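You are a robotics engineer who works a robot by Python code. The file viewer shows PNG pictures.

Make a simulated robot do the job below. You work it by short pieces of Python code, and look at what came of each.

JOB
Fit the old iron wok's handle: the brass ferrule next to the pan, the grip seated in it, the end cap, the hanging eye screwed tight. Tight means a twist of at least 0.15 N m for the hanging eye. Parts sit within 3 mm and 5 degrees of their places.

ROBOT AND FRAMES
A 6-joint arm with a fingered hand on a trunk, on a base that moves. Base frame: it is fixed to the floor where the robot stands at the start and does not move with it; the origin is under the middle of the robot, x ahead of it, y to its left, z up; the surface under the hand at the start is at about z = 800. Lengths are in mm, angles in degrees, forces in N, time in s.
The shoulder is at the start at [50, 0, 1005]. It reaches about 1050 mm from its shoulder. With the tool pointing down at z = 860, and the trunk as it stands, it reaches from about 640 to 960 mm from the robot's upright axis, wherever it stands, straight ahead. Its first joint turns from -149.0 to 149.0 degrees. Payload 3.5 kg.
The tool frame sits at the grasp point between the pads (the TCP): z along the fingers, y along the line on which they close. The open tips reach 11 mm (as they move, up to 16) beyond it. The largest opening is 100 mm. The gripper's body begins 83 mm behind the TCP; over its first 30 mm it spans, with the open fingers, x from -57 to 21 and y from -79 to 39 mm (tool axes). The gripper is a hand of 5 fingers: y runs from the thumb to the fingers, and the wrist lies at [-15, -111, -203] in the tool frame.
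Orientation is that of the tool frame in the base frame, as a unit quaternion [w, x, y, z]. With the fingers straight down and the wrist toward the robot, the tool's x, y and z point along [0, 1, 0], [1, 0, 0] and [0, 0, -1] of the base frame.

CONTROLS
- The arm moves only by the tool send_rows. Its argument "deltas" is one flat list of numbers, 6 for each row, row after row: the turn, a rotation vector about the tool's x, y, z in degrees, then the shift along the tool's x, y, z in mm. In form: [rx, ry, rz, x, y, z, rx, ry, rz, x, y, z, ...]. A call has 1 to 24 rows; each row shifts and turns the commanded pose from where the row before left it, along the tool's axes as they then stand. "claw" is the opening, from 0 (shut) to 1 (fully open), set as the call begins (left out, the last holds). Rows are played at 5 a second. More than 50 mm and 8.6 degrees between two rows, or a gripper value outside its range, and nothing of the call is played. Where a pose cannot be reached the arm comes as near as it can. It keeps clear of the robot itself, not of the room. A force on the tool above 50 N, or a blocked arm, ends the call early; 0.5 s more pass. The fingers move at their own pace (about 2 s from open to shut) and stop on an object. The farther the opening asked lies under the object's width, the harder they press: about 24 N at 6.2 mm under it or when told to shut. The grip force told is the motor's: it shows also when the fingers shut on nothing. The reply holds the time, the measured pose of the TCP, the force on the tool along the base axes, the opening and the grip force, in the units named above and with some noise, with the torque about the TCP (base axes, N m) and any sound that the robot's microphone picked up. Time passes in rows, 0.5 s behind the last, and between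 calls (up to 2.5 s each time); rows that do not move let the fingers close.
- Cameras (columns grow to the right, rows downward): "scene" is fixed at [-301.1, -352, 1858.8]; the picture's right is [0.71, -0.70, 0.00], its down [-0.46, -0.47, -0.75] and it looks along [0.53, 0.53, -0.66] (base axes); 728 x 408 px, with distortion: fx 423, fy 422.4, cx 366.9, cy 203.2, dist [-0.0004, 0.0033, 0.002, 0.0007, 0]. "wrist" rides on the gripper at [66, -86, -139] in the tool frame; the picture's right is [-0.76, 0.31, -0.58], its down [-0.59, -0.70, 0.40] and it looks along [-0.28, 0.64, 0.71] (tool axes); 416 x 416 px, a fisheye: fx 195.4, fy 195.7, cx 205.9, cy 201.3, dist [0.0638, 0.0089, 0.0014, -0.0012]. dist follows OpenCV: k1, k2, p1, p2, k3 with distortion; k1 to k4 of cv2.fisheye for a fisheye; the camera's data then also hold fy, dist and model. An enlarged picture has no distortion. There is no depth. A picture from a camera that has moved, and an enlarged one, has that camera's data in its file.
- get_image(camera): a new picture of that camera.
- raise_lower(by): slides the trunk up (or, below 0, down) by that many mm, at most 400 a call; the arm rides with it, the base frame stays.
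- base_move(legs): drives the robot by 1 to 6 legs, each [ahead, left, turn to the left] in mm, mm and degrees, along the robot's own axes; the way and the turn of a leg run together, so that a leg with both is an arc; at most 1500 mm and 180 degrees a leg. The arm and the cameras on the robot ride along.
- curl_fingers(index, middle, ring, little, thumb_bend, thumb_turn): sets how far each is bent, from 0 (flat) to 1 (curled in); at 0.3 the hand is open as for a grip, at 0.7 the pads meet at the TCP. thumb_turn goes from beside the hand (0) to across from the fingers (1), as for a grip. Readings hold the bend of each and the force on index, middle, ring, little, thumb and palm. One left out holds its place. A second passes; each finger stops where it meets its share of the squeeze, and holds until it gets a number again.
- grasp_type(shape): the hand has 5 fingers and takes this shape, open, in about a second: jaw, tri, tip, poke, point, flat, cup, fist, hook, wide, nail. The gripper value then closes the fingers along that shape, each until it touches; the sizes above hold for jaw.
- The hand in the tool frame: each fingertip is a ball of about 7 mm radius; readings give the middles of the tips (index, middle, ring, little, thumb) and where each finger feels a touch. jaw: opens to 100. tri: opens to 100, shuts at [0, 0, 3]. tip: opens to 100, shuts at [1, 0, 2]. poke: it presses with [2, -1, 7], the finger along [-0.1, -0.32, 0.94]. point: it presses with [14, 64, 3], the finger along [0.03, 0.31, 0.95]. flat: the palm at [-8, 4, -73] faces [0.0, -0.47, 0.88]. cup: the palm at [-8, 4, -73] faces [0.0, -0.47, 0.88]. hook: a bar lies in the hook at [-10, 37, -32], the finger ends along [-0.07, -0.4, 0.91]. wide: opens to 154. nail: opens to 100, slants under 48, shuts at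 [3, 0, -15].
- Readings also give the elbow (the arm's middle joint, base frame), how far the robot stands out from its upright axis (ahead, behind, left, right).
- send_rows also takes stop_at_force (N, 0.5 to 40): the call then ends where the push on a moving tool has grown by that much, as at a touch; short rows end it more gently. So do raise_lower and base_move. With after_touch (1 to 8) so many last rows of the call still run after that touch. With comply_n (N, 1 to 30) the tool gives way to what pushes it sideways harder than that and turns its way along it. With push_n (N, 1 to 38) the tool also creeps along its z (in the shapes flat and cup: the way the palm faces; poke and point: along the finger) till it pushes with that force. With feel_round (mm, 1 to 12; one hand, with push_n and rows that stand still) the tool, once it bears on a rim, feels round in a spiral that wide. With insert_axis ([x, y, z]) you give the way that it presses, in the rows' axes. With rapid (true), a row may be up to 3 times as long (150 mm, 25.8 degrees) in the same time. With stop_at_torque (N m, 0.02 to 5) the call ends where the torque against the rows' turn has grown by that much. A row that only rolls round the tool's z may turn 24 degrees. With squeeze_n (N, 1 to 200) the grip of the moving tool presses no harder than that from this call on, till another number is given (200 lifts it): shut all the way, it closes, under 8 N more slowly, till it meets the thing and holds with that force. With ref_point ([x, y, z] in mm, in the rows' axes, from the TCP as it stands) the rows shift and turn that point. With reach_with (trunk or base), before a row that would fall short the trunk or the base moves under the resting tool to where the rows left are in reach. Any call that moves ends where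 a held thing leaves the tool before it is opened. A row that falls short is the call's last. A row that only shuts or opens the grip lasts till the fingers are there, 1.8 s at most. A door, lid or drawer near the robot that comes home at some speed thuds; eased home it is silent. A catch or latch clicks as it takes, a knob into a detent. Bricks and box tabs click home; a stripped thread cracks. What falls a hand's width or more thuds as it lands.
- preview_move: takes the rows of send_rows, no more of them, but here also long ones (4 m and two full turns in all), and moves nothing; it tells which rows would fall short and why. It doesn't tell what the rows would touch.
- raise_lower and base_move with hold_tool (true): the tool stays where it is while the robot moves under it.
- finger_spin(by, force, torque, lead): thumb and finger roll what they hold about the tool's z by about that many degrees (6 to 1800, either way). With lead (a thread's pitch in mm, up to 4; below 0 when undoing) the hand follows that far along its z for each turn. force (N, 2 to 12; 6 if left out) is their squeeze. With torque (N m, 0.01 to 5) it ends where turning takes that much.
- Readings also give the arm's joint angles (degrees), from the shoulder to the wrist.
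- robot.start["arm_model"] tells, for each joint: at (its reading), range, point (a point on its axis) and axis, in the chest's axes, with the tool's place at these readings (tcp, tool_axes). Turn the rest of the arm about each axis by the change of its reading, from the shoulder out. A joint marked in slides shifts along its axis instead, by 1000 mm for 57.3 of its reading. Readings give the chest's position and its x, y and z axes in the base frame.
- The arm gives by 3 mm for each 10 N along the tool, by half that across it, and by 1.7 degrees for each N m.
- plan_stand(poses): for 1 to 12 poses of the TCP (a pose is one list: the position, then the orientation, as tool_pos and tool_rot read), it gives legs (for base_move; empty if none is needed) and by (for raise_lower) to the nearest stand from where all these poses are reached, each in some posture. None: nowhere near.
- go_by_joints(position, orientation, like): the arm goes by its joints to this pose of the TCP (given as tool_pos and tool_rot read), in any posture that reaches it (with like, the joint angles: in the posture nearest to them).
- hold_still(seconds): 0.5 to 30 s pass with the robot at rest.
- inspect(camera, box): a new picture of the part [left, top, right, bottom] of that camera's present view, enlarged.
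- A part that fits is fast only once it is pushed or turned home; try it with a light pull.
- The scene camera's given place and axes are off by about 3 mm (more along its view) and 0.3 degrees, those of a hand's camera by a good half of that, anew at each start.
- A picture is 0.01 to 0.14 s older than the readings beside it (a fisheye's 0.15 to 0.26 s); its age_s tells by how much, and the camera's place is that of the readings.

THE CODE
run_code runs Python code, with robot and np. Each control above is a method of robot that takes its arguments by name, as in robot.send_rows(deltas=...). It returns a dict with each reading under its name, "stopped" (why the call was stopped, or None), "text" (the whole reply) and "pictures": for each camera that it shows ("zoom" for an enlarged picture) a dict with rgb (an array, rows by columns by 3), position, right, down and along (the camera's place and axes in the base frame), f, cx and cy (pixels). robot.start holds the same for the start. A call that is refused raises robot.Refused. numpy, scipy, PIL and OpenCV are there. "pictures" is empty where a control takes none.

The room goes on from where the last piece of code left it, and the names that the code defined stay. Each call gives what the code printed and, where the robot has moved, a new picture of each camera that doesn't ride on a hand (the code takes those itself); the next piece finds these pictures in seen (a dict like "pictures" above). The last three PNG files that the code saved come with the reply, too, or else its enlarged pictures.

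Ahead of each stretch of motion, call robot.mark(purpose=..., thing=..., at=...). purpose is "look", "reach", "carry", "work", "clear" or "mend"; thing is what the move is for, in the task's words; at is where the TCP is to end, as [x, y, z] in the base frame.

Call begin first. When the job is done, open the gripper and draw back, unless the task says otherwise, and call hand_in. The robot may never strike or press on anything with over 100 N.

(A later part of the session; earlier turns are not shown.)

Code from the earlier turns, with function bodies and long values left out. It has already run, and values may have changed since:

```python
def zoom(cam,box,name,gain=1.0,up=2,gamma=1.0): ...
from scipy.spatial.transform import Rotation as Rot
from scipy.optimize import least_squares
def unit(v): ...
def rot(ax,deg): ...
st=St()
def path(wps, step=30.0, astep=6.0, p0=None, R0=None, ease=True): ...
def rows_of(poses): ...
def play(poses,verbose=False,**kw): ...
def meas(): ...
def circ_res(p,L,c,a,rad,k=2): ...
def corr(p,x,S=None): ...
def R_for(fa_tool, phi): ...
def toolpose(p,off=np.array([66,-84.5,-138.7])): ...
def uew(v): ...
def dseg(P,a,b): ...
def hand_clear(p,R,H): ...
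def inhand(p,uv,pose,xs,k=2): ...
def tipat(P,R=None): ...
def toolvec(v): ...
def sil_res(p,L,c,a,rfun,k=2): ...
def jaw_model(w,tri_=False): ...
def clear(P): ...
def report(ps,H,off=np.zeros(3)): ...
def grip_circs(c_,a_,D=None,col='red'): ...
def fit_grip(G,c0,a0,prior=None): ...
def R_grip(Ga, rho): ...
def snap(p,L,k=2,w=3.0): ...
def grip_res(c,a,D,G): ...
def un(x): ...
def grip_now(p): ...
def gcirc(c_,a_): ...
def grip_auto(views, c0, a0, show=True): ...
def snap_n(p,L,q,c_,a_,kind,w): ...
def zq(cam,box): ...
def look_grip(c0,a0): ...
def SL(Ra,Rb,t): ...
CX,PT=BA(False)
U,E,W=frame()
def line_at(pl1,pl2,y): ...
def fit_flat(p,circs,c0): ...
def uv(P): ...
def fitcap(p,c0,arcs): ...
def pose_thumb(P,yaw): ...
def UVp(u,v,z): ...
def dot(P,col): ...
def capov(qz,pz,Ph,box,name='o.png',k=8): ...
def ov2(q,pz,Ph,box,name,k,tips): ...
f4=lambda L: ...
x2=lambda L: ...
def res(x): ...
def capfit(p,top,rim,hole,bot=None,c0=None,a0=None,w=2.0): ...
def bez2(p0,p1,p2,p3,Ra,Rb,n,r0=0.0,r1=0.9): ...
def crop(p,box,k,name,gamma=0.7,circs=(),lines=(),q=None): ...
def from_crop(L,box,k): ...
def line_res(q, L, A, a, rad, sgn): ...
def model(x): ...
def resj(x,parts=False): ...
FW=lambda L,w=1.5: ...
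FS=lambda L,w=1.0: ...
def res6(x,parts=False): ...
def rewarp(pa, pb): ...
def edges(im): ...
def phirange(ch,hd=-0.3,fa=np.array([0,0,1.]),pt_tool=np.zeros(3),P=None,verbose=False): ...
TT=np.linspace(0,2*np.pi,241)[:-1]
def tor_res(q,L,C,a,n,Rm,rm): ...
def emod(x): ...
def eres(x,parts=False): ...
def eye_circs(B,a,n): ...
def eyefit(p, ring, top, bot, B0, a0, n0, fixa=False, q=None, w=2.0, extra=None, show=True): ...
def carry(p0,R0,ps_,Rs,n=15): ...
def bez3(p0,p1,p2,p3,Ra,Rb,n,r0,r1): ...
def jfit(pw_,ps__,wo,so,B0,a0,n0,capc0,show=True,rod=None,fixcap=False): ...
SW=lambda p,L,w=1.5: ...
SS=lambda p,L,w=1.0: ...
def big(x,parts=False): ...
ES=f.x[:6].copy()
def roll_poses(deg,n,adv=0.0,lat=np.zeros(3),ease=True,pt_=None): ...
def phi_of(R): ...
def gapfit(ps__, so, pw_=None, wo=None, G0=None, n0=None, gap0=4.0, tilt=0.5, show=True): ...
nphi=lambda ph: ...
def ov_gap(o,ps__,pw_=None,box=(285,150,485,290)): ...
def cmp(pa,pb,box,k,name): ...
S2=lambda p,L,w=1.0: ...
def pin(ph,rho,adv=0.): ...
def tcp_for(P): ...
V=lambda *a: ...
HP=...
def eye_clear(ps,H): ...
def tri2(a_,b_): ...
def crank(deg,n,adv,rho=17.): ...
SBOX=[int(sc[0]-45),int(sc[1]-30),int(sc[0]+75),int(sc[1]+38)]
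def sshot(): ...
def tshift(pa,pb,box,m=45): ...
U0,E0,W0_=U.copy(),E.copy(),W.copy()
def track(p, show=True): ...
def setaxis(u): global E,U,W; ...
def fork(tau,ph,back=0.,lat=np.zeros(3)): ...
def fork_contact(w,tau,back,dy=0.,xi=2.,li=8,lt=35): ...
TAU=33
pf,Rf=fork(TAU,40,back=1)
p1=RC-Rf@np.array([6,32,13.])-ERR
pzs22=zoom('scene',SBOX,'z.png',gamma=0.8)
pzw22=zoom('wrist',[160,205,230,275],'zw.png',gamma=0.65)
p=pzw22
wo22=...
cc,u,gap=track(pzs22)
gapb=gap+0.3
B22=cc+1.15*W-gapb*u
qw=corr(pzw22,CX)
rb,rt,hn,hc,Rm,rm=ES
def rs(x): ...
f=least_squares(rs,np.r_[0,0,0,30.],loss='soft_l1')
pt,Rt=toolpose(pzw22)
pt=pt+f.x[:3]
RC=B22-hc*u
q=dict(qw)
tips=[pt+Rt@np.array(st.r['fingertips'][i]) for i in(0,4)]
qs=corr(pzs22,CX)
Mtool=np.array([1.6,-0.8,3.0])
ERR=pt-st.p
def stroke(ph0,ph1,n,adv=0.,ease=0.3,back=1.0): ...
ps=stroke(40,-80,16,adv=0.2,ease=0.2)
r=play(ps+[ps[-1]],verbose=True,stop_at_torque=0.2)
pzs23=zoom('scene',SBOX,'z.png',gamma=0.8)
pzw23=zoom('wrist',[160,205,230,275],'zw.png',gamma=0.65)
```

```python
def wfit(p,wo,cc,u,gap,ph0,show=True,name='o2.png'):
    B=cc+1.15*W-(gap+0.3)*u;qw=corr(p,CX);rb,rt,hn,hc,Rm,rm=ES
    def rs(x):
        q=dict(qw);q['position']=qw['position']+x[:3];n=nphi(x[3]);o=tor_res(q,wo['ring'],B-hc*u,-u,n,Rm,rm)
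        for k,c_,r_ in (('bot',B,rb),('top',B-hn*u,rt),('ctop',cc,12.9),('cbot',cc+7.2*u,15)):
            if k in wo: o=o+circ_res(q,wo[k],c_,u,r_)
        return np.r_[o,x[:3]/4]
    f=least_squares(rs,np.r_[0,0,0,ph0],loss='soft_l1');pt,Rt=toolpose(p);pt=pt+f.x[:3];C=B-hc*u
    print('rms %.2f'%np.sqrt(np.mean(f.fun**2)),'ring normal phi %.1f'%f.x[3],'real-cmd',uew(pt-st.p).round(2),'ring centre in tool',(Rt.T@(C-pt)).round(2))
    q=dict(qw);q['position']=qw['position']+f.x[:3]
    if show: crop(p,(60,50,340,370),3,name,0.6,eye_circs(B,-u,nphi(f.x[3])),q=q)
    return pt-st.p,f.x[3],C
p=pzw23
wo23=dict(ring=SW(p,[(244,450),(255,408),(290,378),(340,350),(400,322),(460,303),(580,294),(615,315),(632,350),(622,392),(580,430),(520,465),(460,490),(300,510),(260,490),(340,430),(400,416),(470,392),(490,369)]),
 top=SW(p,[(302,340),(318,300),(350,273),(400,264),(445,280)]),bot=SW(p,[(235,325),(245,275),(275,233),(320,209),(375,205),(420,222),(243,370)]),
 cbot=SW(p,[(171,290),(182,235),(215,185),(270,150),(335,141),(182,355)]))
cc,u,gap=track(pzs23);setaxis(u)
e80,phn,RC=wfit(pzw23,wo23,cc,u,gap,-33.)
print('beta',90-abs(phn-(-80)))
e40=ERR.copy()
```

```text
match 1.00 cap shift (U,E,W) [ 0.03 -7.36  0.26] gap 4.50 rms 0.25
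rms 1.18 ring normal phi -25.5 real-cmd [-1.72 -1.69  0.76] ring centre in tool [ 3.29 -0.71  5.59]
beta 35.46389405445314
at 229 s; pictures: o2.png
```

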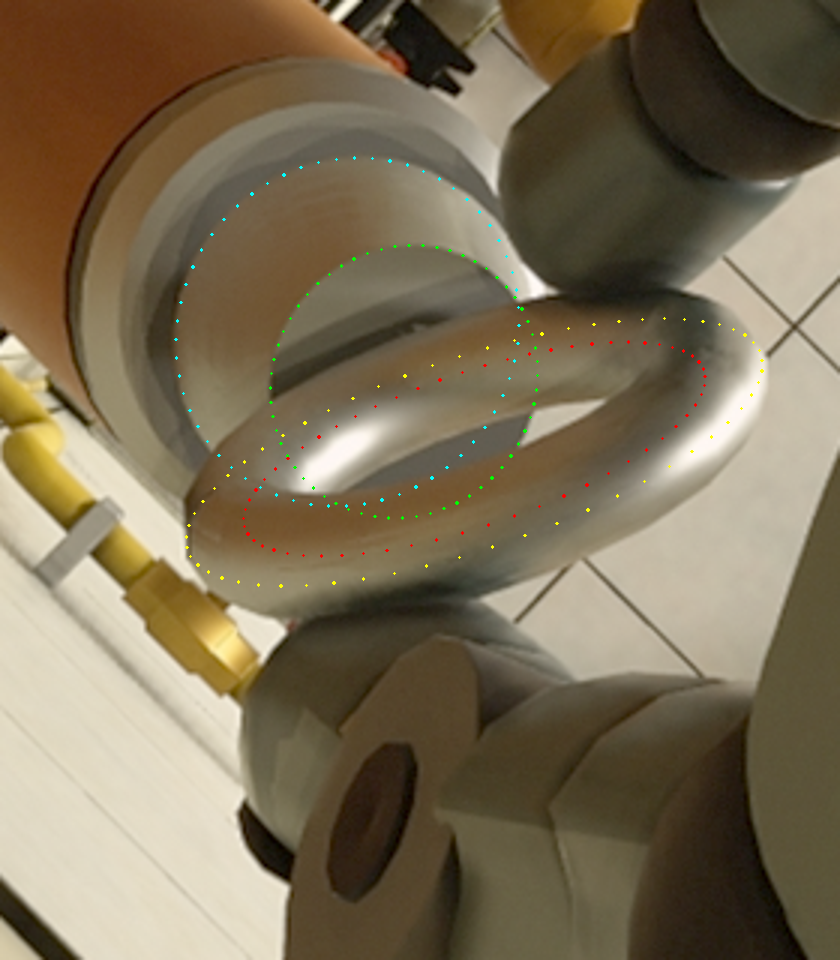

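```python
ETAB={-80:e80,40:e40}
def errphi(ph):
    ks=sorted(ETAB);return np.array([np.interp(ph,ks,[ETAB[k][i] for k in ks]) for i in range(3)])
def fork(tau,ph,back=0.,lat=np.zeros(3)):
    fa=np.array([0,np.sin(np.radians(tau)),np.cos(np.radians(tau))]);R=R_for(fa,ph)
    return RC-back*U+lat-R@Mtool-errphi(ph),R
def stroke(ph0,ph1,n,adv=0.,ease=0.6,back=1.0):
    out=[]
    for s in np.arange(1,n+1)/n:
        t=(1-ease)*s+ease*(3*s*s-2*s**3);out.append(fork(TAU,ph0+(ph1-ph0)*t,back=back-adv*t))
    return out
ps=stroke(-80,118,11)
R_=np.array(rows_of(ps)).reshape(-1,6);print(np.linalg.norm(R_[:,:3],axis=1).round(1),np.linalg.norm(R_[:,3:],axis=1).round(1))
print(robot.preview_move(deltas=rows_of(ps))['text'].split('\n')[0])
robot.mark(purpose='work',thing='hanging eye (roll the open hand back for the next half turn)',at=[float(x) for x in ps[-1][0]])
r=play(ps,verbose=True,claw=0.43,rapid=True)
pzs24=zoom('scene',SBOX,'z.png',gamma=0.8);track(pzs24)
pzw24=zoom('wrist',[160,205,230,275],'zw.png',gamma=0.65)
```

```text
[10.1 14.8 18.5 21.2 22.8 23.4 22.8 21.2 18.5 14.8 10. ] [2.6 0.6 0.7 0.9 1.1 1.2 1.2 1.  0.9 0.7 0.5]
every row is in reach
time: 231.6
tool_pos: [585.4, -224.6, 954.8]
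tool_rot: [-0.393, 0.359, 0.788, 0.309]
wrist_force: [-0.3, 0.7, -0.3]
torque: [0.01, 0.0, 0.02]
grip_width: 44.2
finger_force: 0.0
shape: tip
bend: [0.52, 0.91, 0.94, 0.96, 0.52, 1.0]
finger forces: [0.0, 0.0, 0.0, 0.0, 0.1, 0.1]
fingertips: [[0.0, 28.6, 4.3], [-9.1, -10.7, -31.6], [-25.2, -17.2, -41.4], [-32.9, -15.7, -49.6], [0.8, -30.3, 1.8]]
joint angles: [28.8, 83.9, 0.0, 18.5, 71.3, -106.2, -40.4]
elbow: [495.9, -399.1, 1035.0]
joints allow a turn about the tool's z of: [110.0, 0.0]
trunk travel left (down, up): [-602.0, 108.0]
robot x, y, heading: [-163.3, -59.0, -0.2]
stands out: [833.0, 341.0, 310.0, 436.0]
chest position: [-164.8, -60.1, 1107.4]
chest axes: [[1.0, -0.0034, -0.0011], [0.0034, 1.0, 0.0001], [0.0011, -0.0001, 1.0]]
  err [-0.92 -0.42 -0.66] [ 0.09  0.16 -0.05]
z.png 5.99 times; it has an f, cx and cy of its own (409, 728, 3) 2534.0 -898.0 -248.2
match 1.00 cap shift (U,E,W) [ 0.08 -7.33  0.28] gap 4.50 rms 0.22
zw.png 5.62 times; it has an f, cx and cy of its own (416, 416, 3) 1097.6 273.2 -20.7
at 232 s; pictures: scene, z.png, zw.png
```

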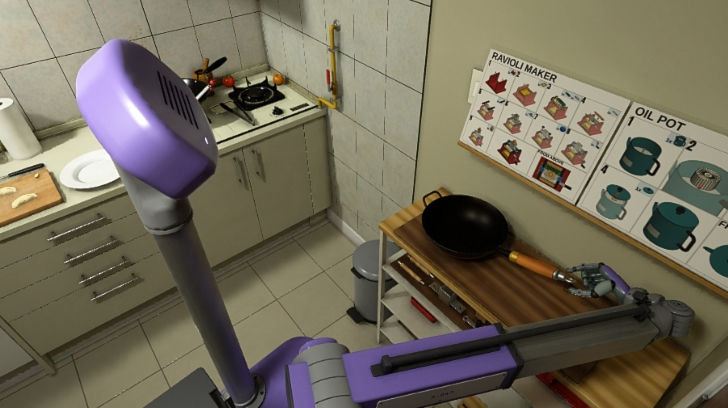

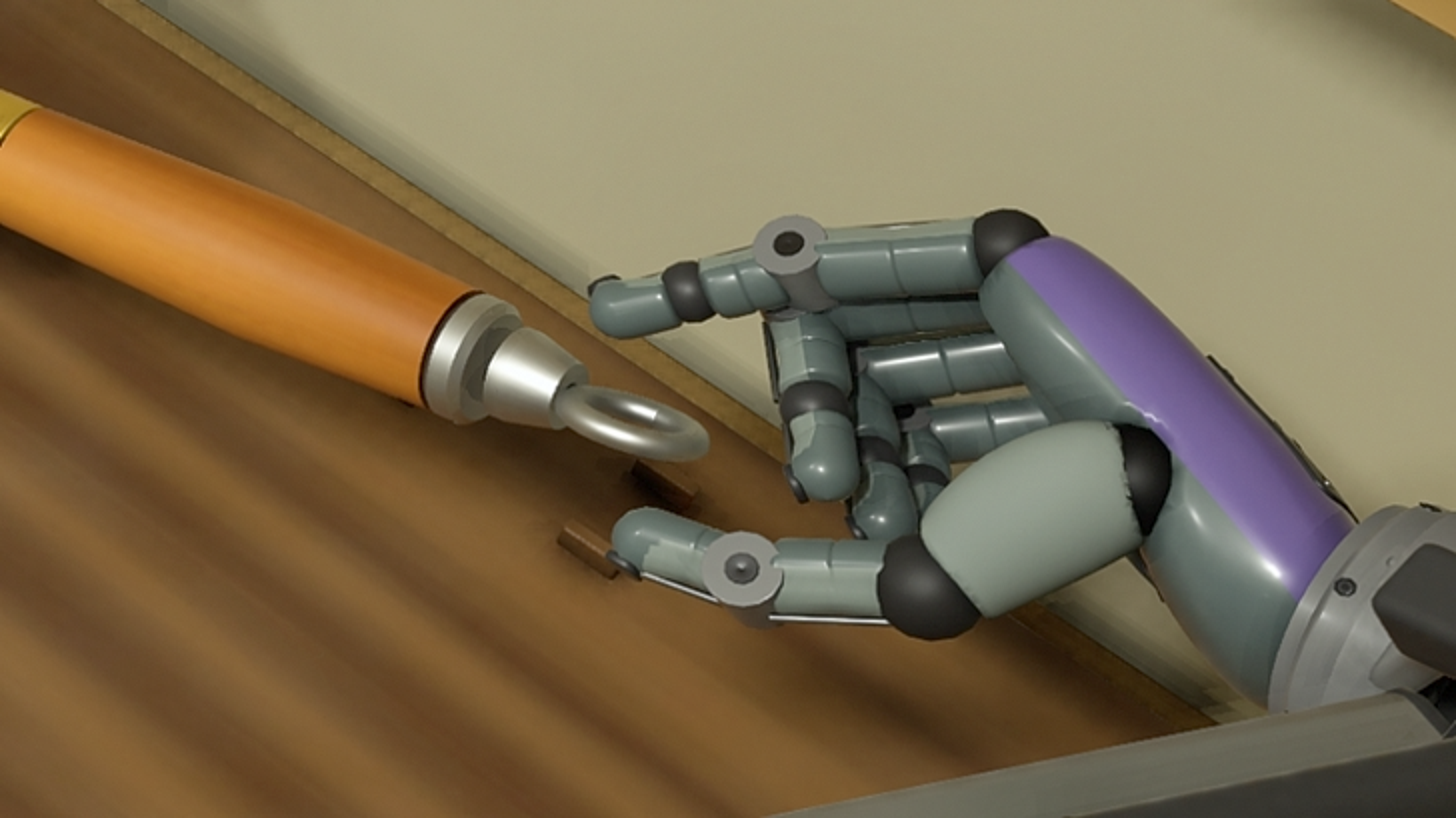

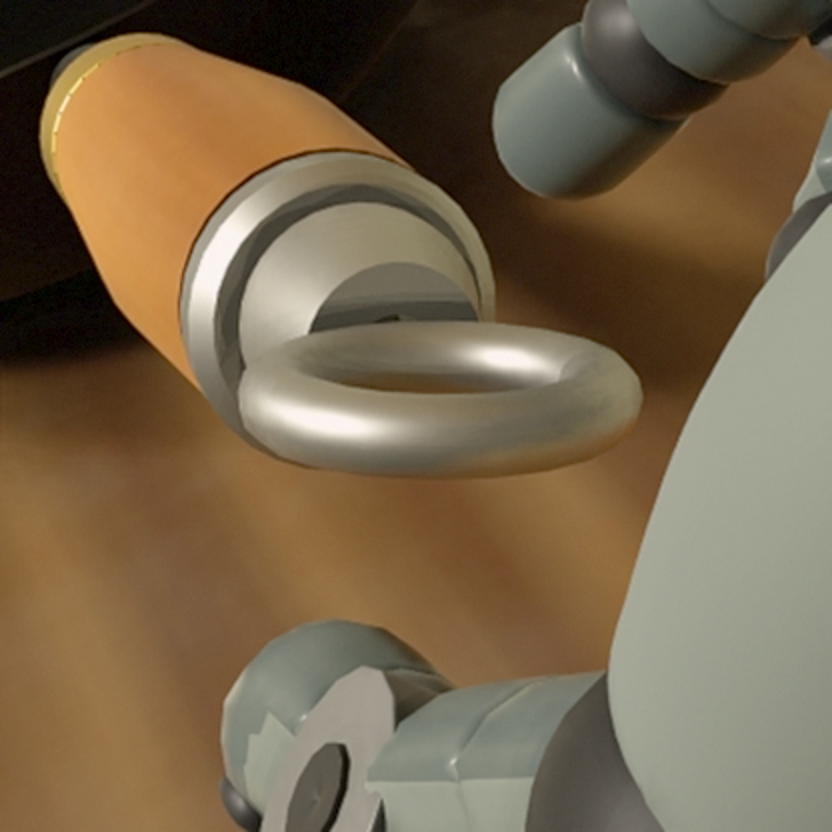

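```python
p=pzw24
wo24=dict(ring=SW(p,[(238,400),(250,365),(290,340),(350,325),(430,320),(510,324),(580,337),(625,365),(642,398),(628,435),(580,461),(510,475),(420,478),(330,471),(270,452),(380,390),(450,393),(520,389)]),
 top=SW(p,[(315,318),(335,285),(365,267),(410,263),(450,280),(472,308)]),bot=SW(p,[(240,320),(250,275),(280,232),(325,207),(380,203),(425,222),(465,262)]),
 cbot=SW(p,[(185,305),(195,250),(228,200),(280,165),(345,154),(198,372)]))
cc,u,gap=track(pzs24);setaxis(u)
e118,phn,RC=wfit(pzw24,wo24,cc,u,gap,154.,show=False)
ETAB[118]=e118
print({k:uew(v).round(2) for k,v in ETAB.items()})
def half_turn(torque=0.2,n=12,end=-80):
    ps=stroke(118,end,n,adv=0.5,ease=0.75)
    robot.mark(purpose='work',thing='hanging eye (screw it on)',at=[float(x) for x in ps[-1][0]])
    return play(ps,claw=0.2,rapid=True,stop_at_torque=torque)
r=half_turn();print(r['touch'] if 'touch' in r else None,r['finger forces'],uew(np.array(r['wrist_force'])),uew(np.array(r['torque'])))
pzs25=zoom('scene',SBOX,'z.png',gamma=0.8);cc,u,gap=track(pzs25)
pzw25=zoom('wrist',[160,205,230,275],'zw.png',gamma=0.65)
```

```text
match 1.00 cap shift (U,E,W) [ 0.08 -7.33  0.28] gap 4.50 rms 0.22
rms 1.43 ring normal phi 154.2 real-cmd [-0.4  -0.31 -1.88] ring centre in tool [ 3.49 -0.99  4.44]
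{-80: array([-1.72, -1.69,  0.76]), 40: array([-0.33, -2.05, -0.66]), 118: array([-0.4 , -0.31, -1.88])}
t 234.5 stop None pos [578.4, -224.6, 954.7] F [-1.0, -4.6, 1.8] T [-0.02, 0.02, 0.04] w 4.8 ff [4.2, 0.1, 0.1, 0.0, 1.5, 0.1] q [29.8, 84.8, 0.0, 15.7, 66.8, -114.1, 156.9]
  err [-2.51 -2.92 -0.26] [-0.11  0.51 -0.23]
[[0.0, 9.6, 7.7], None, None, None, [2.0, -8.7, 2.9]] [4.2, 0.1, 0.1, 0.0, 1.5, 0.1] [-5.01 -0.48  0.26] [ 0.   -0.02  0.04]
z.png 5.99 times; it has an f, cx and cy of its own (409, 728, 3) 2534.0 -898.0 -248.2
match 0.99 cap shift (U,E,W) [  0.59 -14.43   0.44] gap 4.00 rms 0.27
zw.png 5.62 times; it has an f, cx and cy of its own (416, 416, 3) 1097.6 273.2 -20.7
at 234 s; pictures: scene, z.png, zw.png
```

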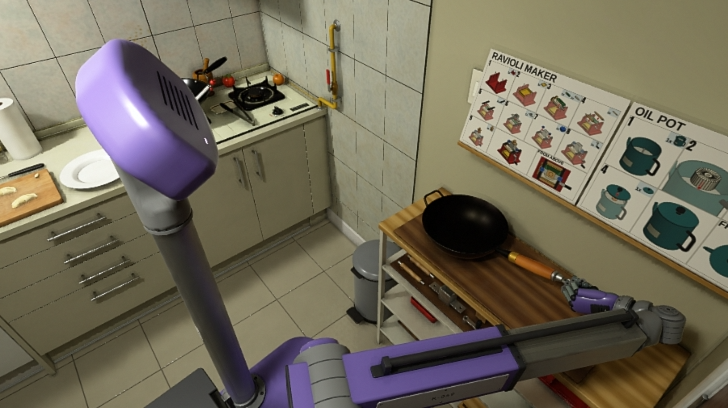

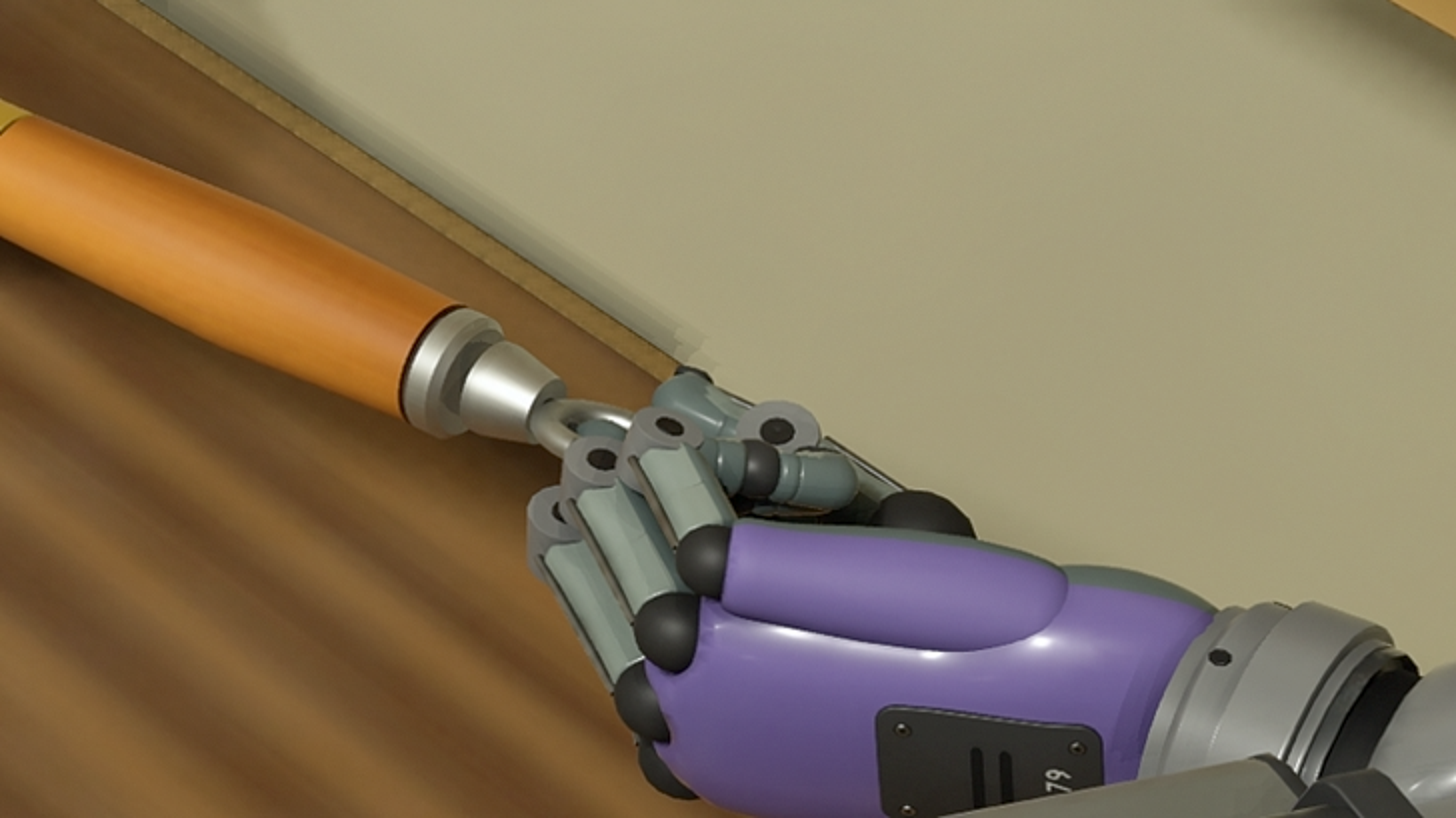

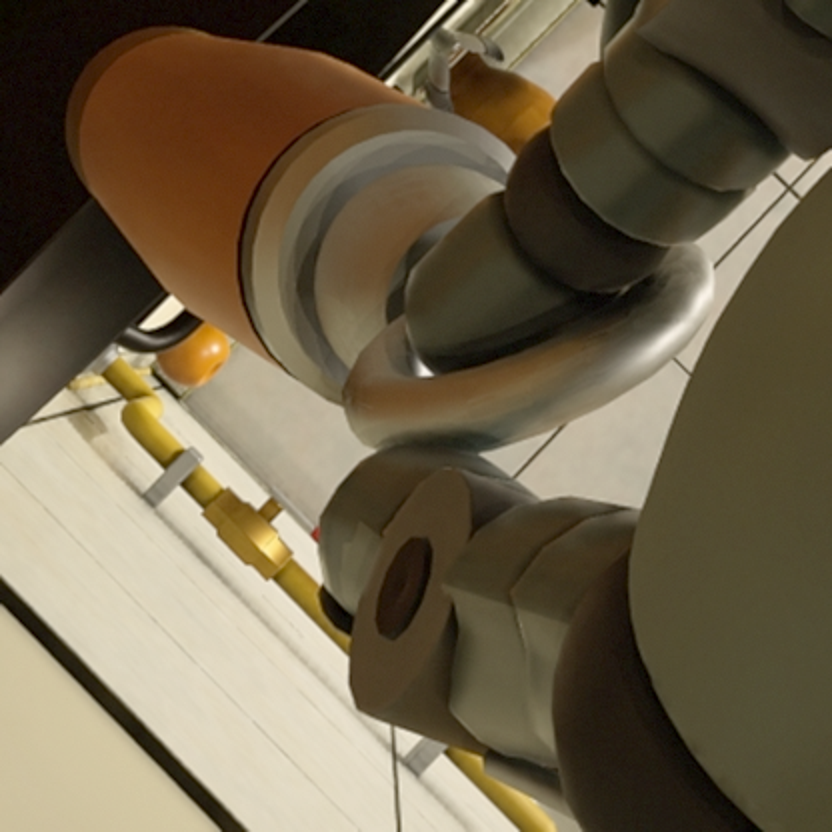

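```python
print(st.r['text'])
p=pzw25
wo25=dict(ring=SW(p,[(343,395),(352,365),(380,333),(355,432),(380,447),(520,440),(570,418),(625,385),(675,345),(705,312),(715,280),(700,250),(450,372),(500,355)]),
 top=SW(p,[(387,300),(396,270),(420,240)]),bot=SW(p,[(313,290),(322,238),(350,197),(395,170),(445,167),(322,340)]),
 cbot=SW(p,[(246,255),(257,200),(290,150),(345,113),(405,105),(257,320)]))
cc,u,gap=track(pzs25);setaxis(u)
e_,phn,RC=wfit(pzw25,wo25,cc,u,gap,-25.)
pt=st.p+e_;Rt=toolpose(pzw25)[1]
for i in (0,4):
    P=pt+Rt@(np.array(st.r['fingertips'][i])+[1.2,0,0])-RC;n=nphi(phn);t=np.cross(U,n);print(i,'axial %.1f normal %.1f along %.1f'%(P@U,P@n,P@t))
```

```text
time: 234.5
tool_pos: [578.4, -224.6, 954.7]
tool_rot: [0.616, -0.43, 0.635, 0.18]
wrist_force: [-1.0, -4.6, 1.8]
torque: [-0.02, 0.02, 0.04]
grip_width: 4.8
finger_force: 0.7
shape: tip
bend: [0.71, 0.95, 0.96, 0.99, 0.65, 1.0]
finger forces: [4.2, 0.1, 0.1, 0.0, 1.5, 0.1]
fingertips: [[2.3, 5.9, 2.1], [-7.3, -14.4, -38.0], [-23.7, -16.6, -45.0], [-32.9, -16.9, -52.7], [-1.0, -14.1, 3.3]]
touch: [[0.0, 9.6, 7.7], -, -, -, [2.0, -8.7, 2.9]]
joint angles: [29.8, 84.8, 0.0, 15.7, 66.8, -114.1, 156.9]
elbow: [448.6, -387.5, 1048.3]
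joints allow a turn about the tool's z of: [0.0, -310.0]
trunk travel left (down, up): [-602.0, 108.0]
robot x, y, heading: [-163.3, -59.0, -0.2]
stands out: [769.0, 341.0, 310.0, 424.0]
chest position: [-165.6, -60.3, 1108.1]
chest axes: [[1.0, -0.0035, -0.0007], [0.0035, 1.0, 0.0006], [0.0007, -0.0006, 1.0]]
match 0.99 cap shift (U,E,W) [  0.59 -14.43   0.44] gap 4.00 rms 0.27
rms 1.25 ring normal phi -19.8 real-cmd [-6.04 -2.36 -1.06] ring centre in tool [-1.47  7.77  4.14]
0 axial -2.7 normal 4.1 along -2.9
4 axial -12.3 normal -7.5 along -16.6
at 234 s; pictures: o2.png
```

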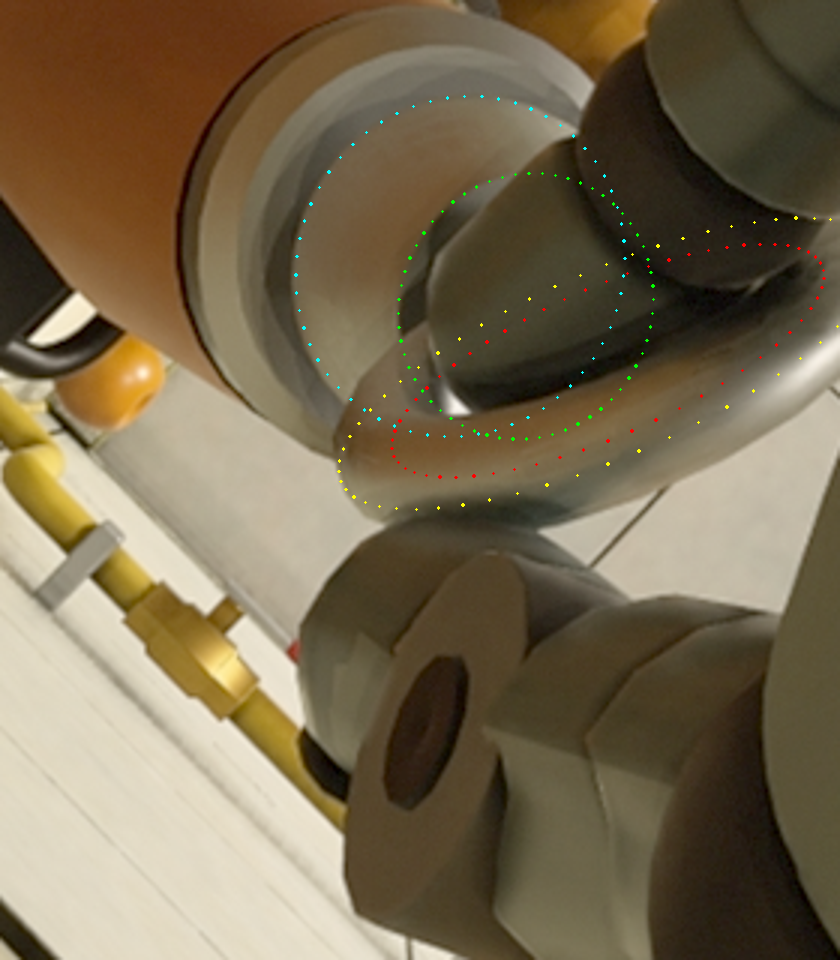

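```python
pzw25b=zoom('wrist',[160,205,230,275],'zw.png',gamma=0.65)
pzs25b=zoom('scene',SBOX,'z.png',gamma=0.8);cc,u,gap=track(pzs25b)
cmp(pzw25,pzw25b,(60,50,380,370),3,'o1.png')
print(toolpose(pzw25)[0],toolpose(pzw25b)[0],pzw25.get('age_s'))
```

```text
zw.png 5.62 times; it has an f, cx and cy of its own (416, 416, 3) 1097.6 273.2 -20.7
z.png 5.99 times; it has an f, cx and cy of its own (409, 728, 3) 2534.0 -898.0 -248.2
match 0.99 cap shift (U,E,W) [  0.58 -14.43   0.44] gap 4.00 rms 0.26
[ 579.35 -224.46  954.91] [ 579.35 -224.46  954.91] 0.188
at 234 s; pictures: zw.png, z.png, o1.png
```

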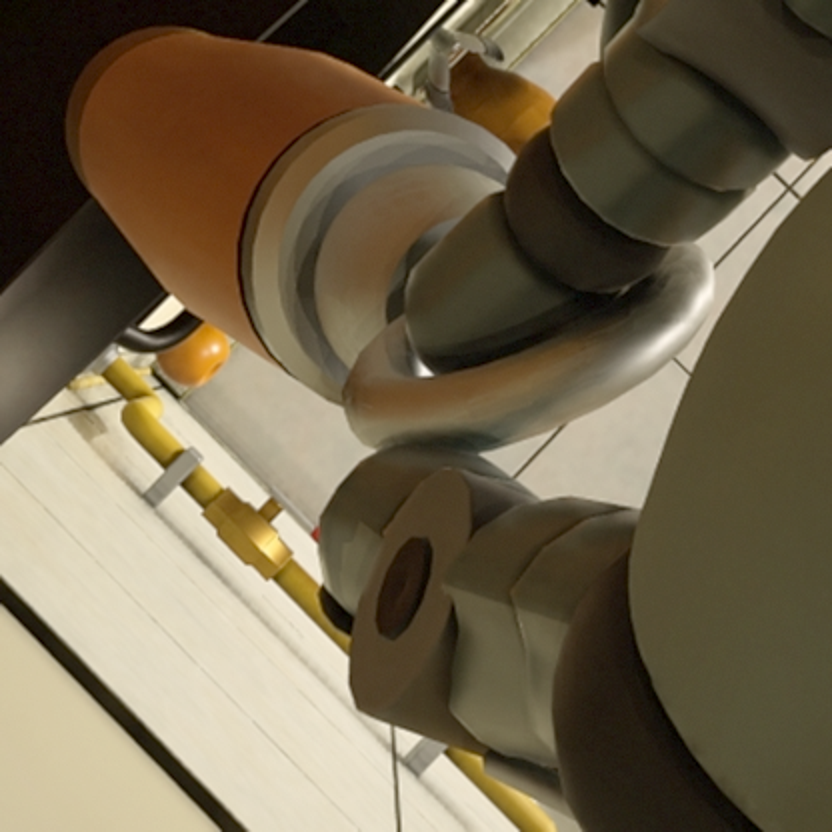

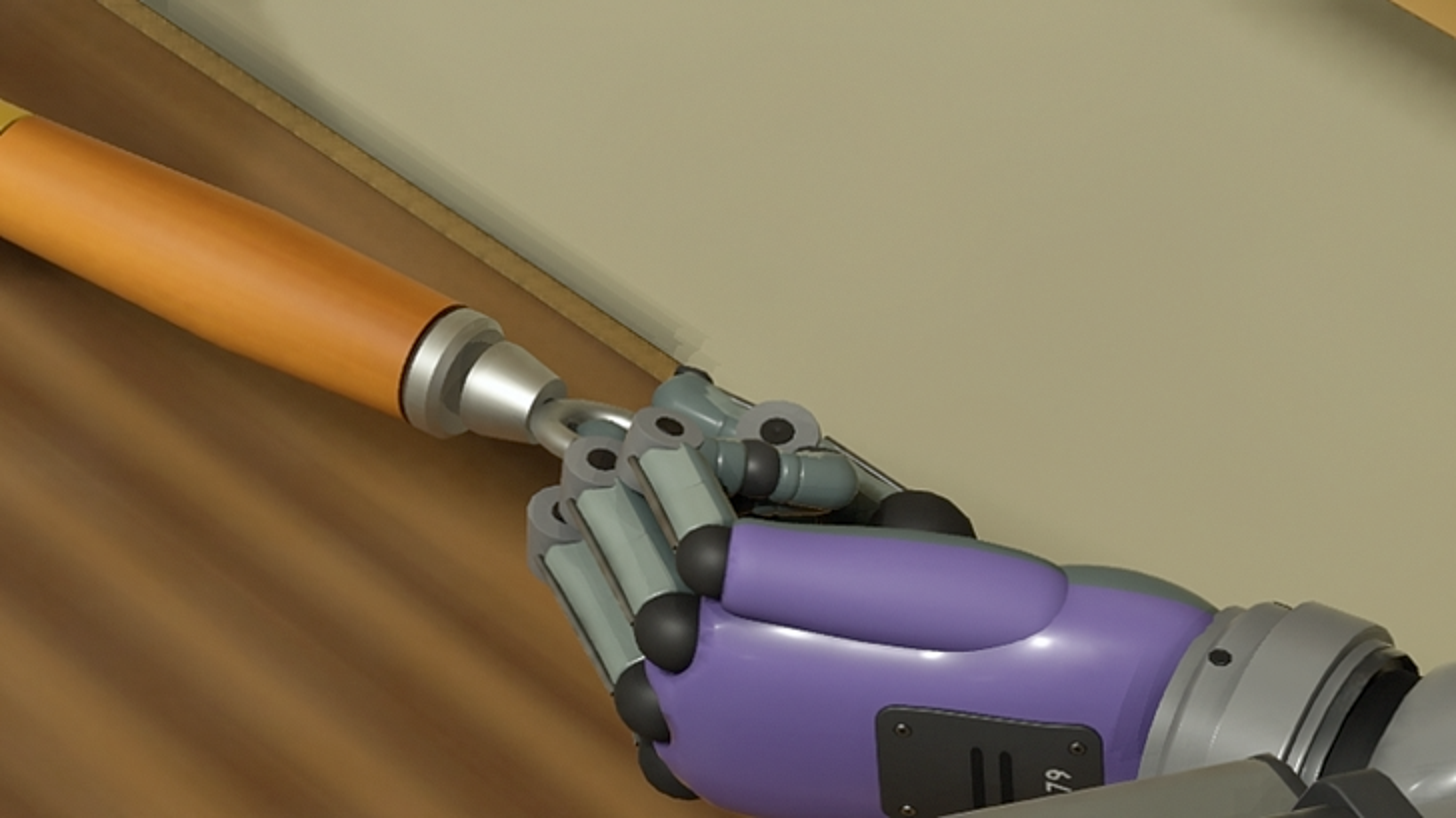

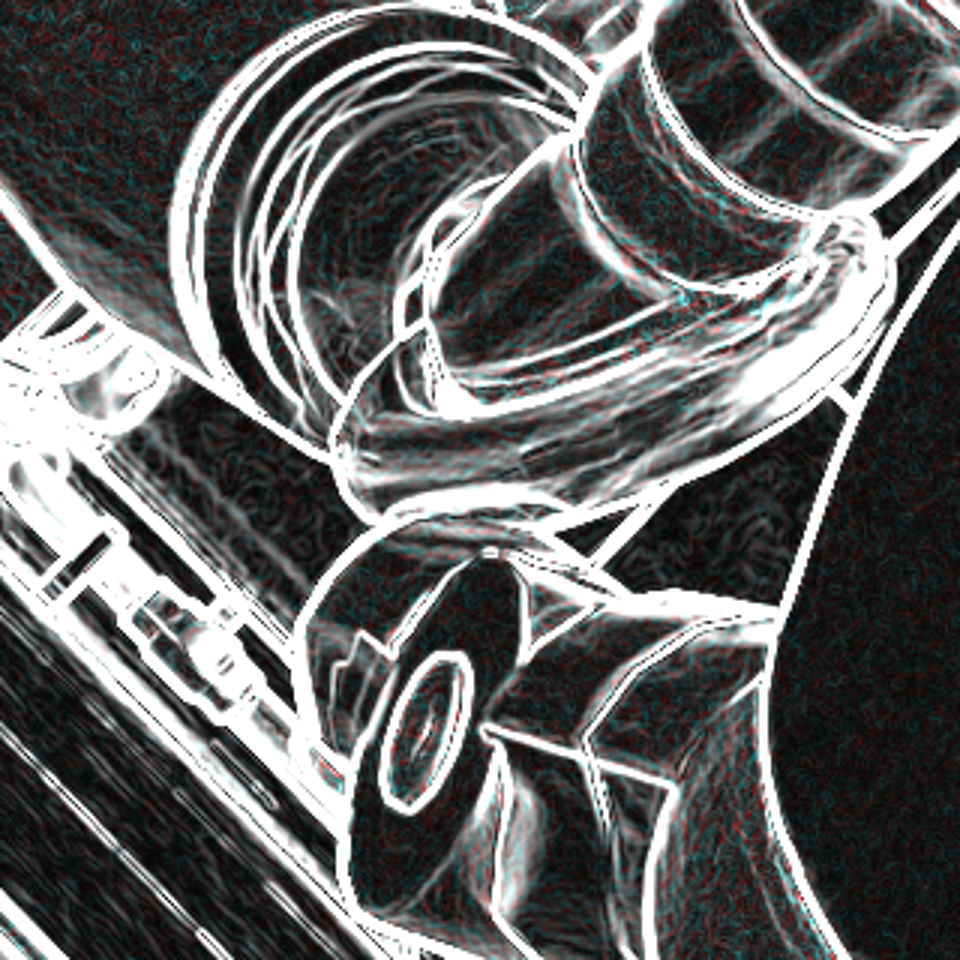

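```python
RC=cc+1.15*W-(gap+0.3+ES[3])*u
c_old=st.p+st.R@Mtool;nn=nphi(-22)
def about(P,R,C,deg): Rr=rot(U,deg);return C+Rr@(P-C),Rr@R
Cc=RC-errphi(-80)
ps1=[]
for dphi,bk,sn in ((4,3,1.5),(12,4.5,2.5),(20,4.5,3),(28,4.5,3.5),(36,4.5,4)):
    P,R=about(st.p,st.R,Cc,-dphi);ps1.append((P-bk*U+sn*nn,R))
TAU=35
Pe,Re_=ps1[-1];pf,Rf=fork(TAU,-44,back=1);dP=Pe-pf;dRv=Rot.from_matrix(Re_@Rf.T).as_rotvec();print(uew(dP),np.degrees(dRv))
ps2=[]
for (P,R),w_ in zip(stroke(-44,120,12,ease=0.7),(1,0.85,0.55,0.25,0.05,0,0,0,0,0,0,0)):
    ps2.append((P+w_*dP,Rot.from_rotvec(w_*dRv).as_matrix()@R))
print(robot.preview_move(deltas=rows_of(ps1+ps2))['text'].split('\n')[0])
print(robot.preview_move(deltas=rows_of([fork(TAU,ph,1) for ph in(-60,-84)]))['text'].split('\n')[0])
# clearance of the modelled tips to the ring along the way
def ringdist(P,R,w,phn,yi=None,yt=None):
    n=nphi(phn);t=np.cross(U,n);Cr=RC+13*(np.outer(np.cos(TT),U)+np.outer(np.sin(TT),t));e=errphi(phi_of(R))
    I0=V(1.6,w/2+6.5 if yi is None else yi,3.8);T0=V(1.6,-(w/2+8) if yt is None else yt,2.5)
    F=[[(I0+s*V(0,0.14,-0.99),6.3 if s<12 else 7.2) for s in np.arange(0,36,3.)],[(T0+s*V(0,-0.57,-0.82),7.5 if s<8 else 9) for s in np.arange(0,20,3.)]]
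    return [round(min(np.linalg.norm(Cr-(P+e+R@c_),axis=1).min()-r_-3.2 for c_,r_ in S),1) for S in F]
print('now',ringdist(st.p,st.R,5,-22,5.9,-14.1))
for P,R in ps1: print(round(phi_of(R)),ringdist(P,R,12,-22))
for i,(P,R) in enumerate(ps2): print(round(phi_of(R)),ringdist(P,R,min(44,12+45*(0.2*i+0.4)),-22))
for w_ in (16,22,28,34): print(w_,ringdist(*ps1[-1],w_,-22))
```

```text
[-4.42  4.83  0.46] [-2.07  0.64  2.34]
every row is in reach
every row is in reach
now [np.float64(-4.5), np.float64(-0.3)]
-76 [np.float64(-0.6), np.float64(-0.1)]
-68 [np.float64(1.4), np.float64(0.6)]
-60 [np.float64(3.0), np.float64(1.0)]
-52 [np.float64(3.4), np.float64(1.4)]
-44 [np.float64(3.7), np.float64(1.8)]
-38 [np.float64(7.2), np.float64(10.4)]
-28 [np.float64(10.9), np.float64(14.3)]
-14 [np.float64(13.1), np.float64(15.3)]
2 [np.float64(12.4), np.float64(12.9)]
20 [np.float64(10.5), np.float64(10.2)]
38 [np.float64(8.2), np.float64(7.9)]
56 [np.float64(6.6), np.float64(6.4)]
74 [np.float64(6.3), np.float64(6.2)]
90 [np.float64(7.3), np.float64(7.1)]
103 [np.float64(8.8), np.float64(8.5)]
114 [np.float64(10.2), np.float64(9.8)]
120 [np.float64(11.1), np.float64(10.6)]
16 [np.float64(4.0), np.float64(3.6)]
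22 [np.float64(4.7), np.float64(6.4)]
28 [np.float64(6.0), np.float64(9.2)]
34 [np.float64(7.6), np.float64(12.1)]
at 234 s; pictures: scene
```

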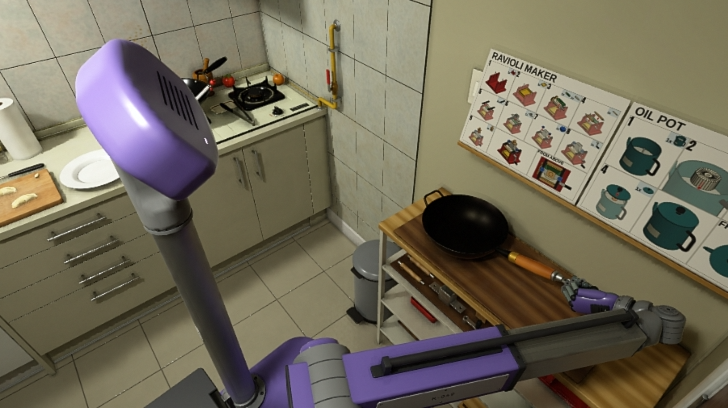

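```python
robot.mark(purpose='mend',thing='hanging eye (free the index from the ring)',at=[float(x) for x in ps1[-1][0]])
r=play(ps1,claw=0.12);print(r.get('touch'),r['fingertips'][0],r['fingertips'][4])
if max(r['finger forces'])<1.5:
    robot.mark(purpose='work',thing='hanging eye (roll the open hand back for the next half turn)',at=[float(x) for x in ps2[-1][0]])
    r=play(ps2,claw=0.43,rapid=True)
pzs26=zoom('scene',SBOX,'z.png',gamma=0.8);cc,u,gap=track(pzs26)
pzw26=zoom('wrist',[160,205,230,275],'zw.png',gamma=0.65)
```

```text
t 235.9 stop None pos [576.4, -226.3, 953.4] F [-0.6, -0.5, 0.1] T [0.02, 0.01, -0.04] w 12.7 ff [0.1, 0.0, 0.0, 0.1, 0.1, 0.0] q [30.4, 83.9, 0.0, 15.6, 63.6, -112.5, 118.3]
  err [-0.78 -0.55 -2.19] [-0.    0.    0.19]
None [0.9, 13.0, 2.8] [-0.1, -14.3, 3.3]
t 238.8 stop None pos [576.3, -221.0, 955.2] F [-0.3, -0.6, 0.2] T [0.02, -0.02, 0.0] w 33.6 ff [0.0, 0.1, 0.1, 0.0, 0.0, 0.0] q [28.7, 84.3, 0.0, 18.1, 70.4, -107.0, -42.2]
  err [-0.75  0.72 -1.35] [0.14 0.09 0.2 ]
z.png 5.99 times; it has an f, cx and cy of its own (409, 728, 3) 2534.0 -898.0 -248.2
match 0.99 cap shift (U,E,W) [  0.66 -16.34   0.47] gap 4.00 rms 0.19
zw.png 5.62 times; it has an f, cx and cy of its own (416, 416, 3) 1097.6 273.2 -20.7
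at 241 s; pictures: scene, z.png, zw.png
```

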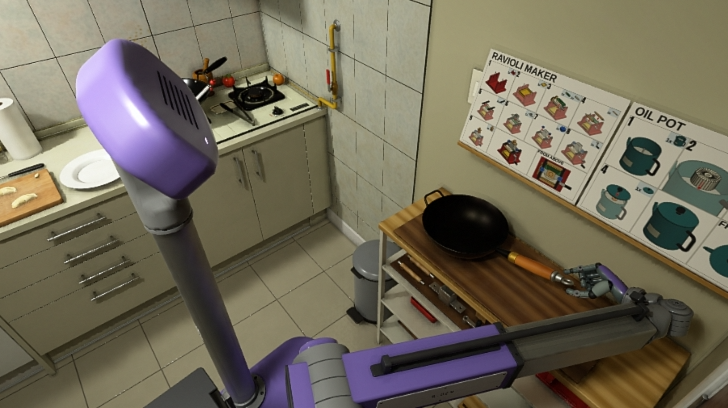

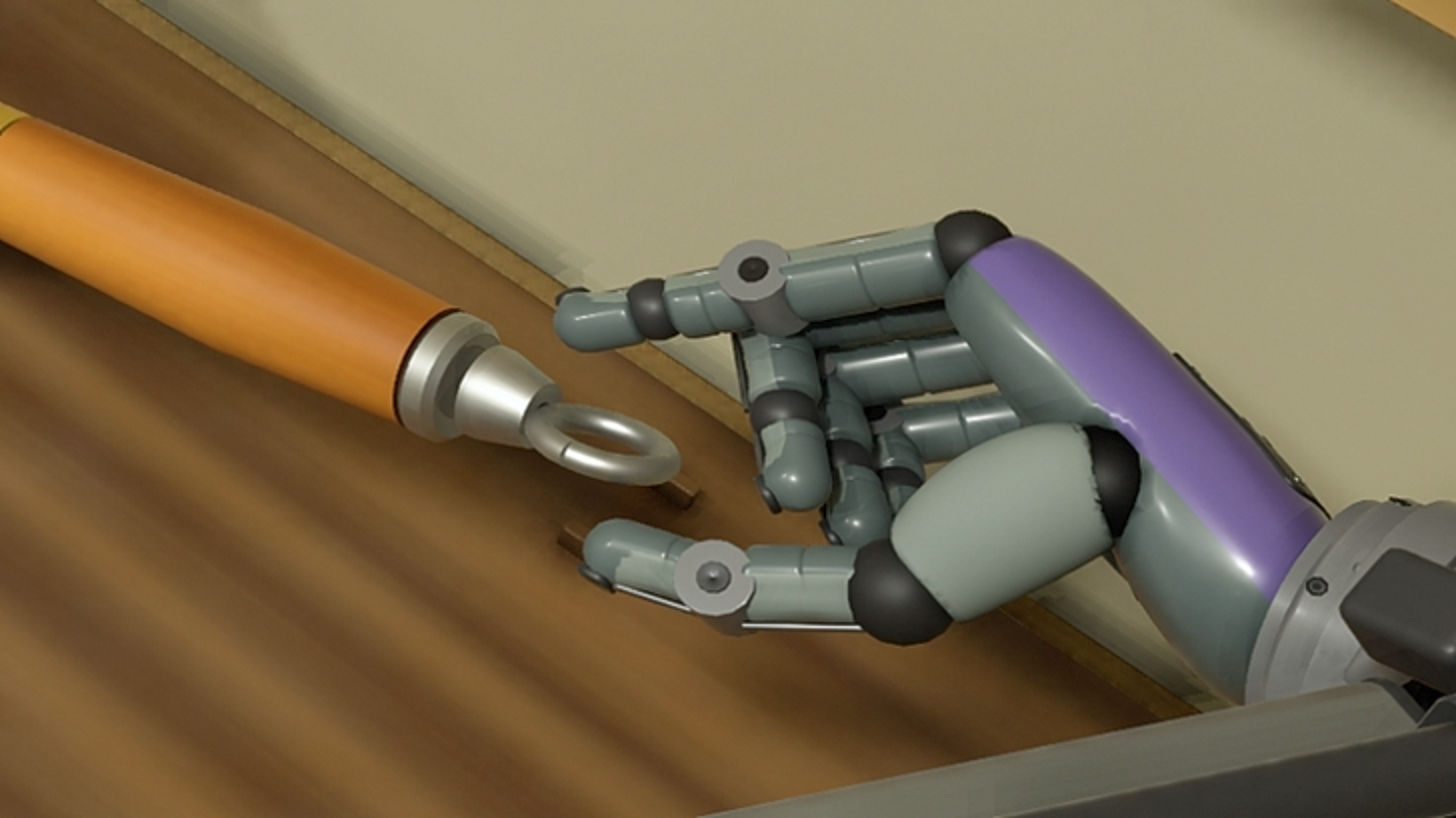

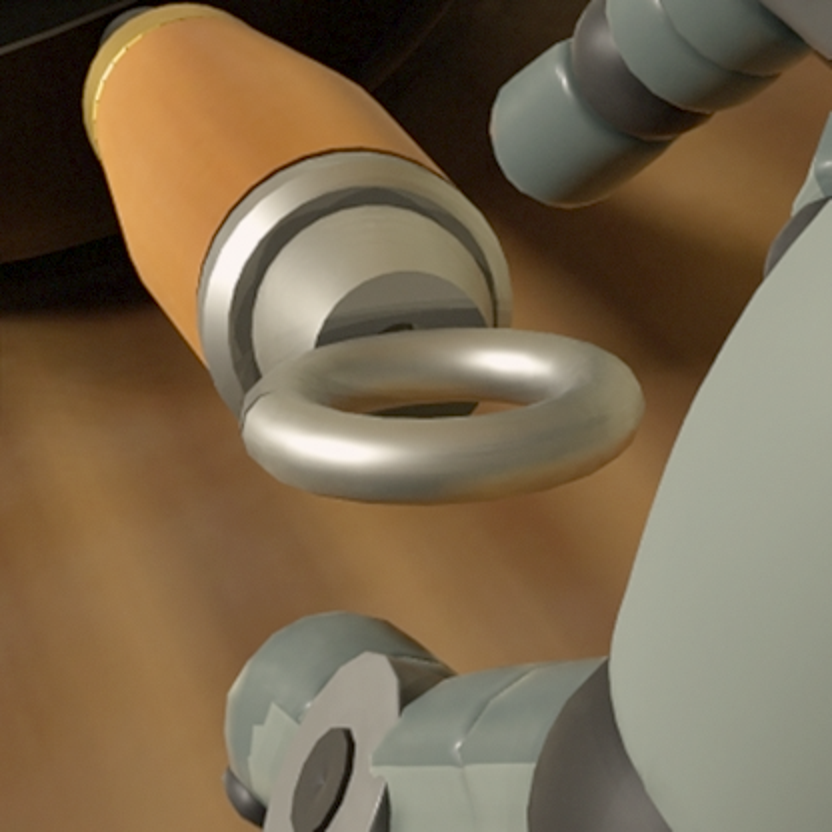

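```python
print(st.r['text'])
print(robot.get_image(camera='wrist')['text'])
p=pzw26
wo26=dict(ring=SW(p,[(241,425),(252,385),(290,358),(350,338),(430,328),(510,328),(580,340),(625,366),(645,403),(632,443),(585,475),(510,496),(420,504),(330,496),(270,470),(380,414),(450,417),(510,410)]),
 top=SW(p,[(318,335),(335,300),(368,277),(410,270),(452,284),(480,313)]),bot=SW(p,[(252,325),(262,280),(292,237),(337,211),(392,206),(437,224),(477,265)]),
 cbot=SW(p,[(202,305),(212,250),(245,200),(297,164),(362,153),(215,372)]))
setaxis(u)
e120,phn,RC=wfit(pzw26,wo26,cc,u,gap,158.,show=False)
```

```text
time: 238.8
tool_pos: [576.3, -221.0, 955.2]
tool_rot: [-0.384, 0.35, 0.799, 0.301]
wrist_force: [-0.3, -0.6, 0.2]
torque: [0.02, -0.02, 0.0]
grip_width: 33.6
finger_force: 0.0
shape: tip
bend: [0.51, 0.91, 0.94, 0.96, 0.54, 1.0]
finger forces: [0.0, 0.1, 0.1, 0.0, 0.0, 0.0]
fingertips: [[-0.2, 28.6, 3.5], [-8.8, -11.8, -32.5], [-25.1, -15.3, -40.7], [-32.9, -16.0, -49.8], [0.5, -28.6, 2.5]]
joint angles: [28.7, 84.3, 0.0, 18.1, 70.4, -107.0, -42.2]
elbow: [489.1, -391.3, 1038.8]
joints allow a turn about the tool's z of: [110.0, 0.0]
trunk travel left (down, up): [-602.0, 108.0]
robot x, y, heading: [-163.3, -59.0, -0.2]
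stands out: [825.0, 341.0, 310.0, 432.0]
chest position: [-165.2, -59.9, 1108.1]
chest axes: [[1.0, -0.0034, -0.0011], [0.0034, 1.0, 0.0001], [0.0011, -0.0001, 1.0]]
taken
rms 1.08 ring normal phi 159.9 real-cmd [-0.28 -0.36 -1.8 ] ring centre in tool [ 2.52 -1.75  4.76]
at 243 s; pictures: none, as the robot has not moved
```

```python
ETAB={-80:e80,40:e40,120:e120}
pf,Rf=fork(TAU,121,back=1)
print(uew(pf-st.p),robot.preview_move(deltas=rows_of([(pf,Rf)]+stroke(121,-82,24)))['text'].split('\n')[0])
print(ringdist(pf,Rf,21,phn))
robot.mark(purpose='work',thing='hanging eye (screw it on)',at=[float(x) for x in fork(TAU,-82,1)[0]])
r=play([(pf,Rf)]*2,verbose=True,claw=0.21)
```

```text
Traceback (most recent call last):
  File "code158", line 3, in <module>
    print(uew(pf-st.p),robot.preview_move(deltas=rows_of([(pf,Rf)]+stroke(121,-82,24)))['text'].split('\n')[0])
                       ~~~~~~~~~~~~~~~~~~^^^^^^^^^^^^^^^^^^^^^^^^^^^^^^^^^^^^^^^^^^^^^^
Refused: deltas must be a list of 6 to 144 entries
at 243 s; pictures: none, as the robot has not moved
```

```python
print(uew(pf-st.p),robot.preview_move(deltas=rows_of([(pf,Rf)]+stroke(121,-82,12)))['text'].split('\n')[0])
print(ringdist(pf,Rf,21,phn))
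robot.mark(purpose='work',thing='hanging eye (screw it on)',at=[float(x) for x in fork(TAU,-82,1)[0]])
r=play([(pf,Rf)]*2,verbose=True,claw=0.21)
pzw27=zoom('wrist',[160,205,230,275],'zw.png',gamma=0.65)
```

```text
[-0.15 -2.03 -0.04] every row is in reach
[np.float64(1.5), np.float64(0.5)]
time: 245.7
tool_pos: [573.5, -220.9, 955.0]
tool_rot: [-0.376, 0.35, 0.803, 0.302]
wrist_force: [0.1, 0.2, -0.6]
torque: [0.04, 0.02, 0.01]
grip_width: 23.0
finger_force: 0.1
shape: tip
bend: [0.6, 0.91, 0.94, 0.96, 0.6, 1.0]
finger forces: [0.1, 0.0, 0.1, 0.1, 0.0, 0.1]
fingertips: [[-0.1, 18.2, 3.6], [-8.8, -11.8, -32.5], [-25.1, -15.3, -40.7], [-32.9, -16.0, -49.8], [0.1, -20.8, 3.3]]
joint angles: [28.8, 84.3, 0.0, 17.8, 70.3, -106.7, -43.0]
elbow: [483.8, -395.8, 1035.0]
joints allow a turn about the tool's z of: [120.0, 0.0]
trunk travel left (down, up): [-602.0, 108.0]
robot x, y, heading: [-163.3, -59.0, -0.2]
stands out: [822.0, 341.0, 310.0, 432.0]
chest position: [-165.2, -59.9, 1108.1]
chest axes: [[1.0, -0.0034, -0.001], [0.0034, 1.0, 0.0001], [0.001, -0.0001, 1.0]]
  err [-1.53  0.69 -1.55] [-0.1   0.09  0.07]
zw.png 5.62 times; it has an f, cx and cy of its own (416, 416, 3) 1097.6 273.2 -20.7
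at 246 s; pictures: scene, zw.png
```

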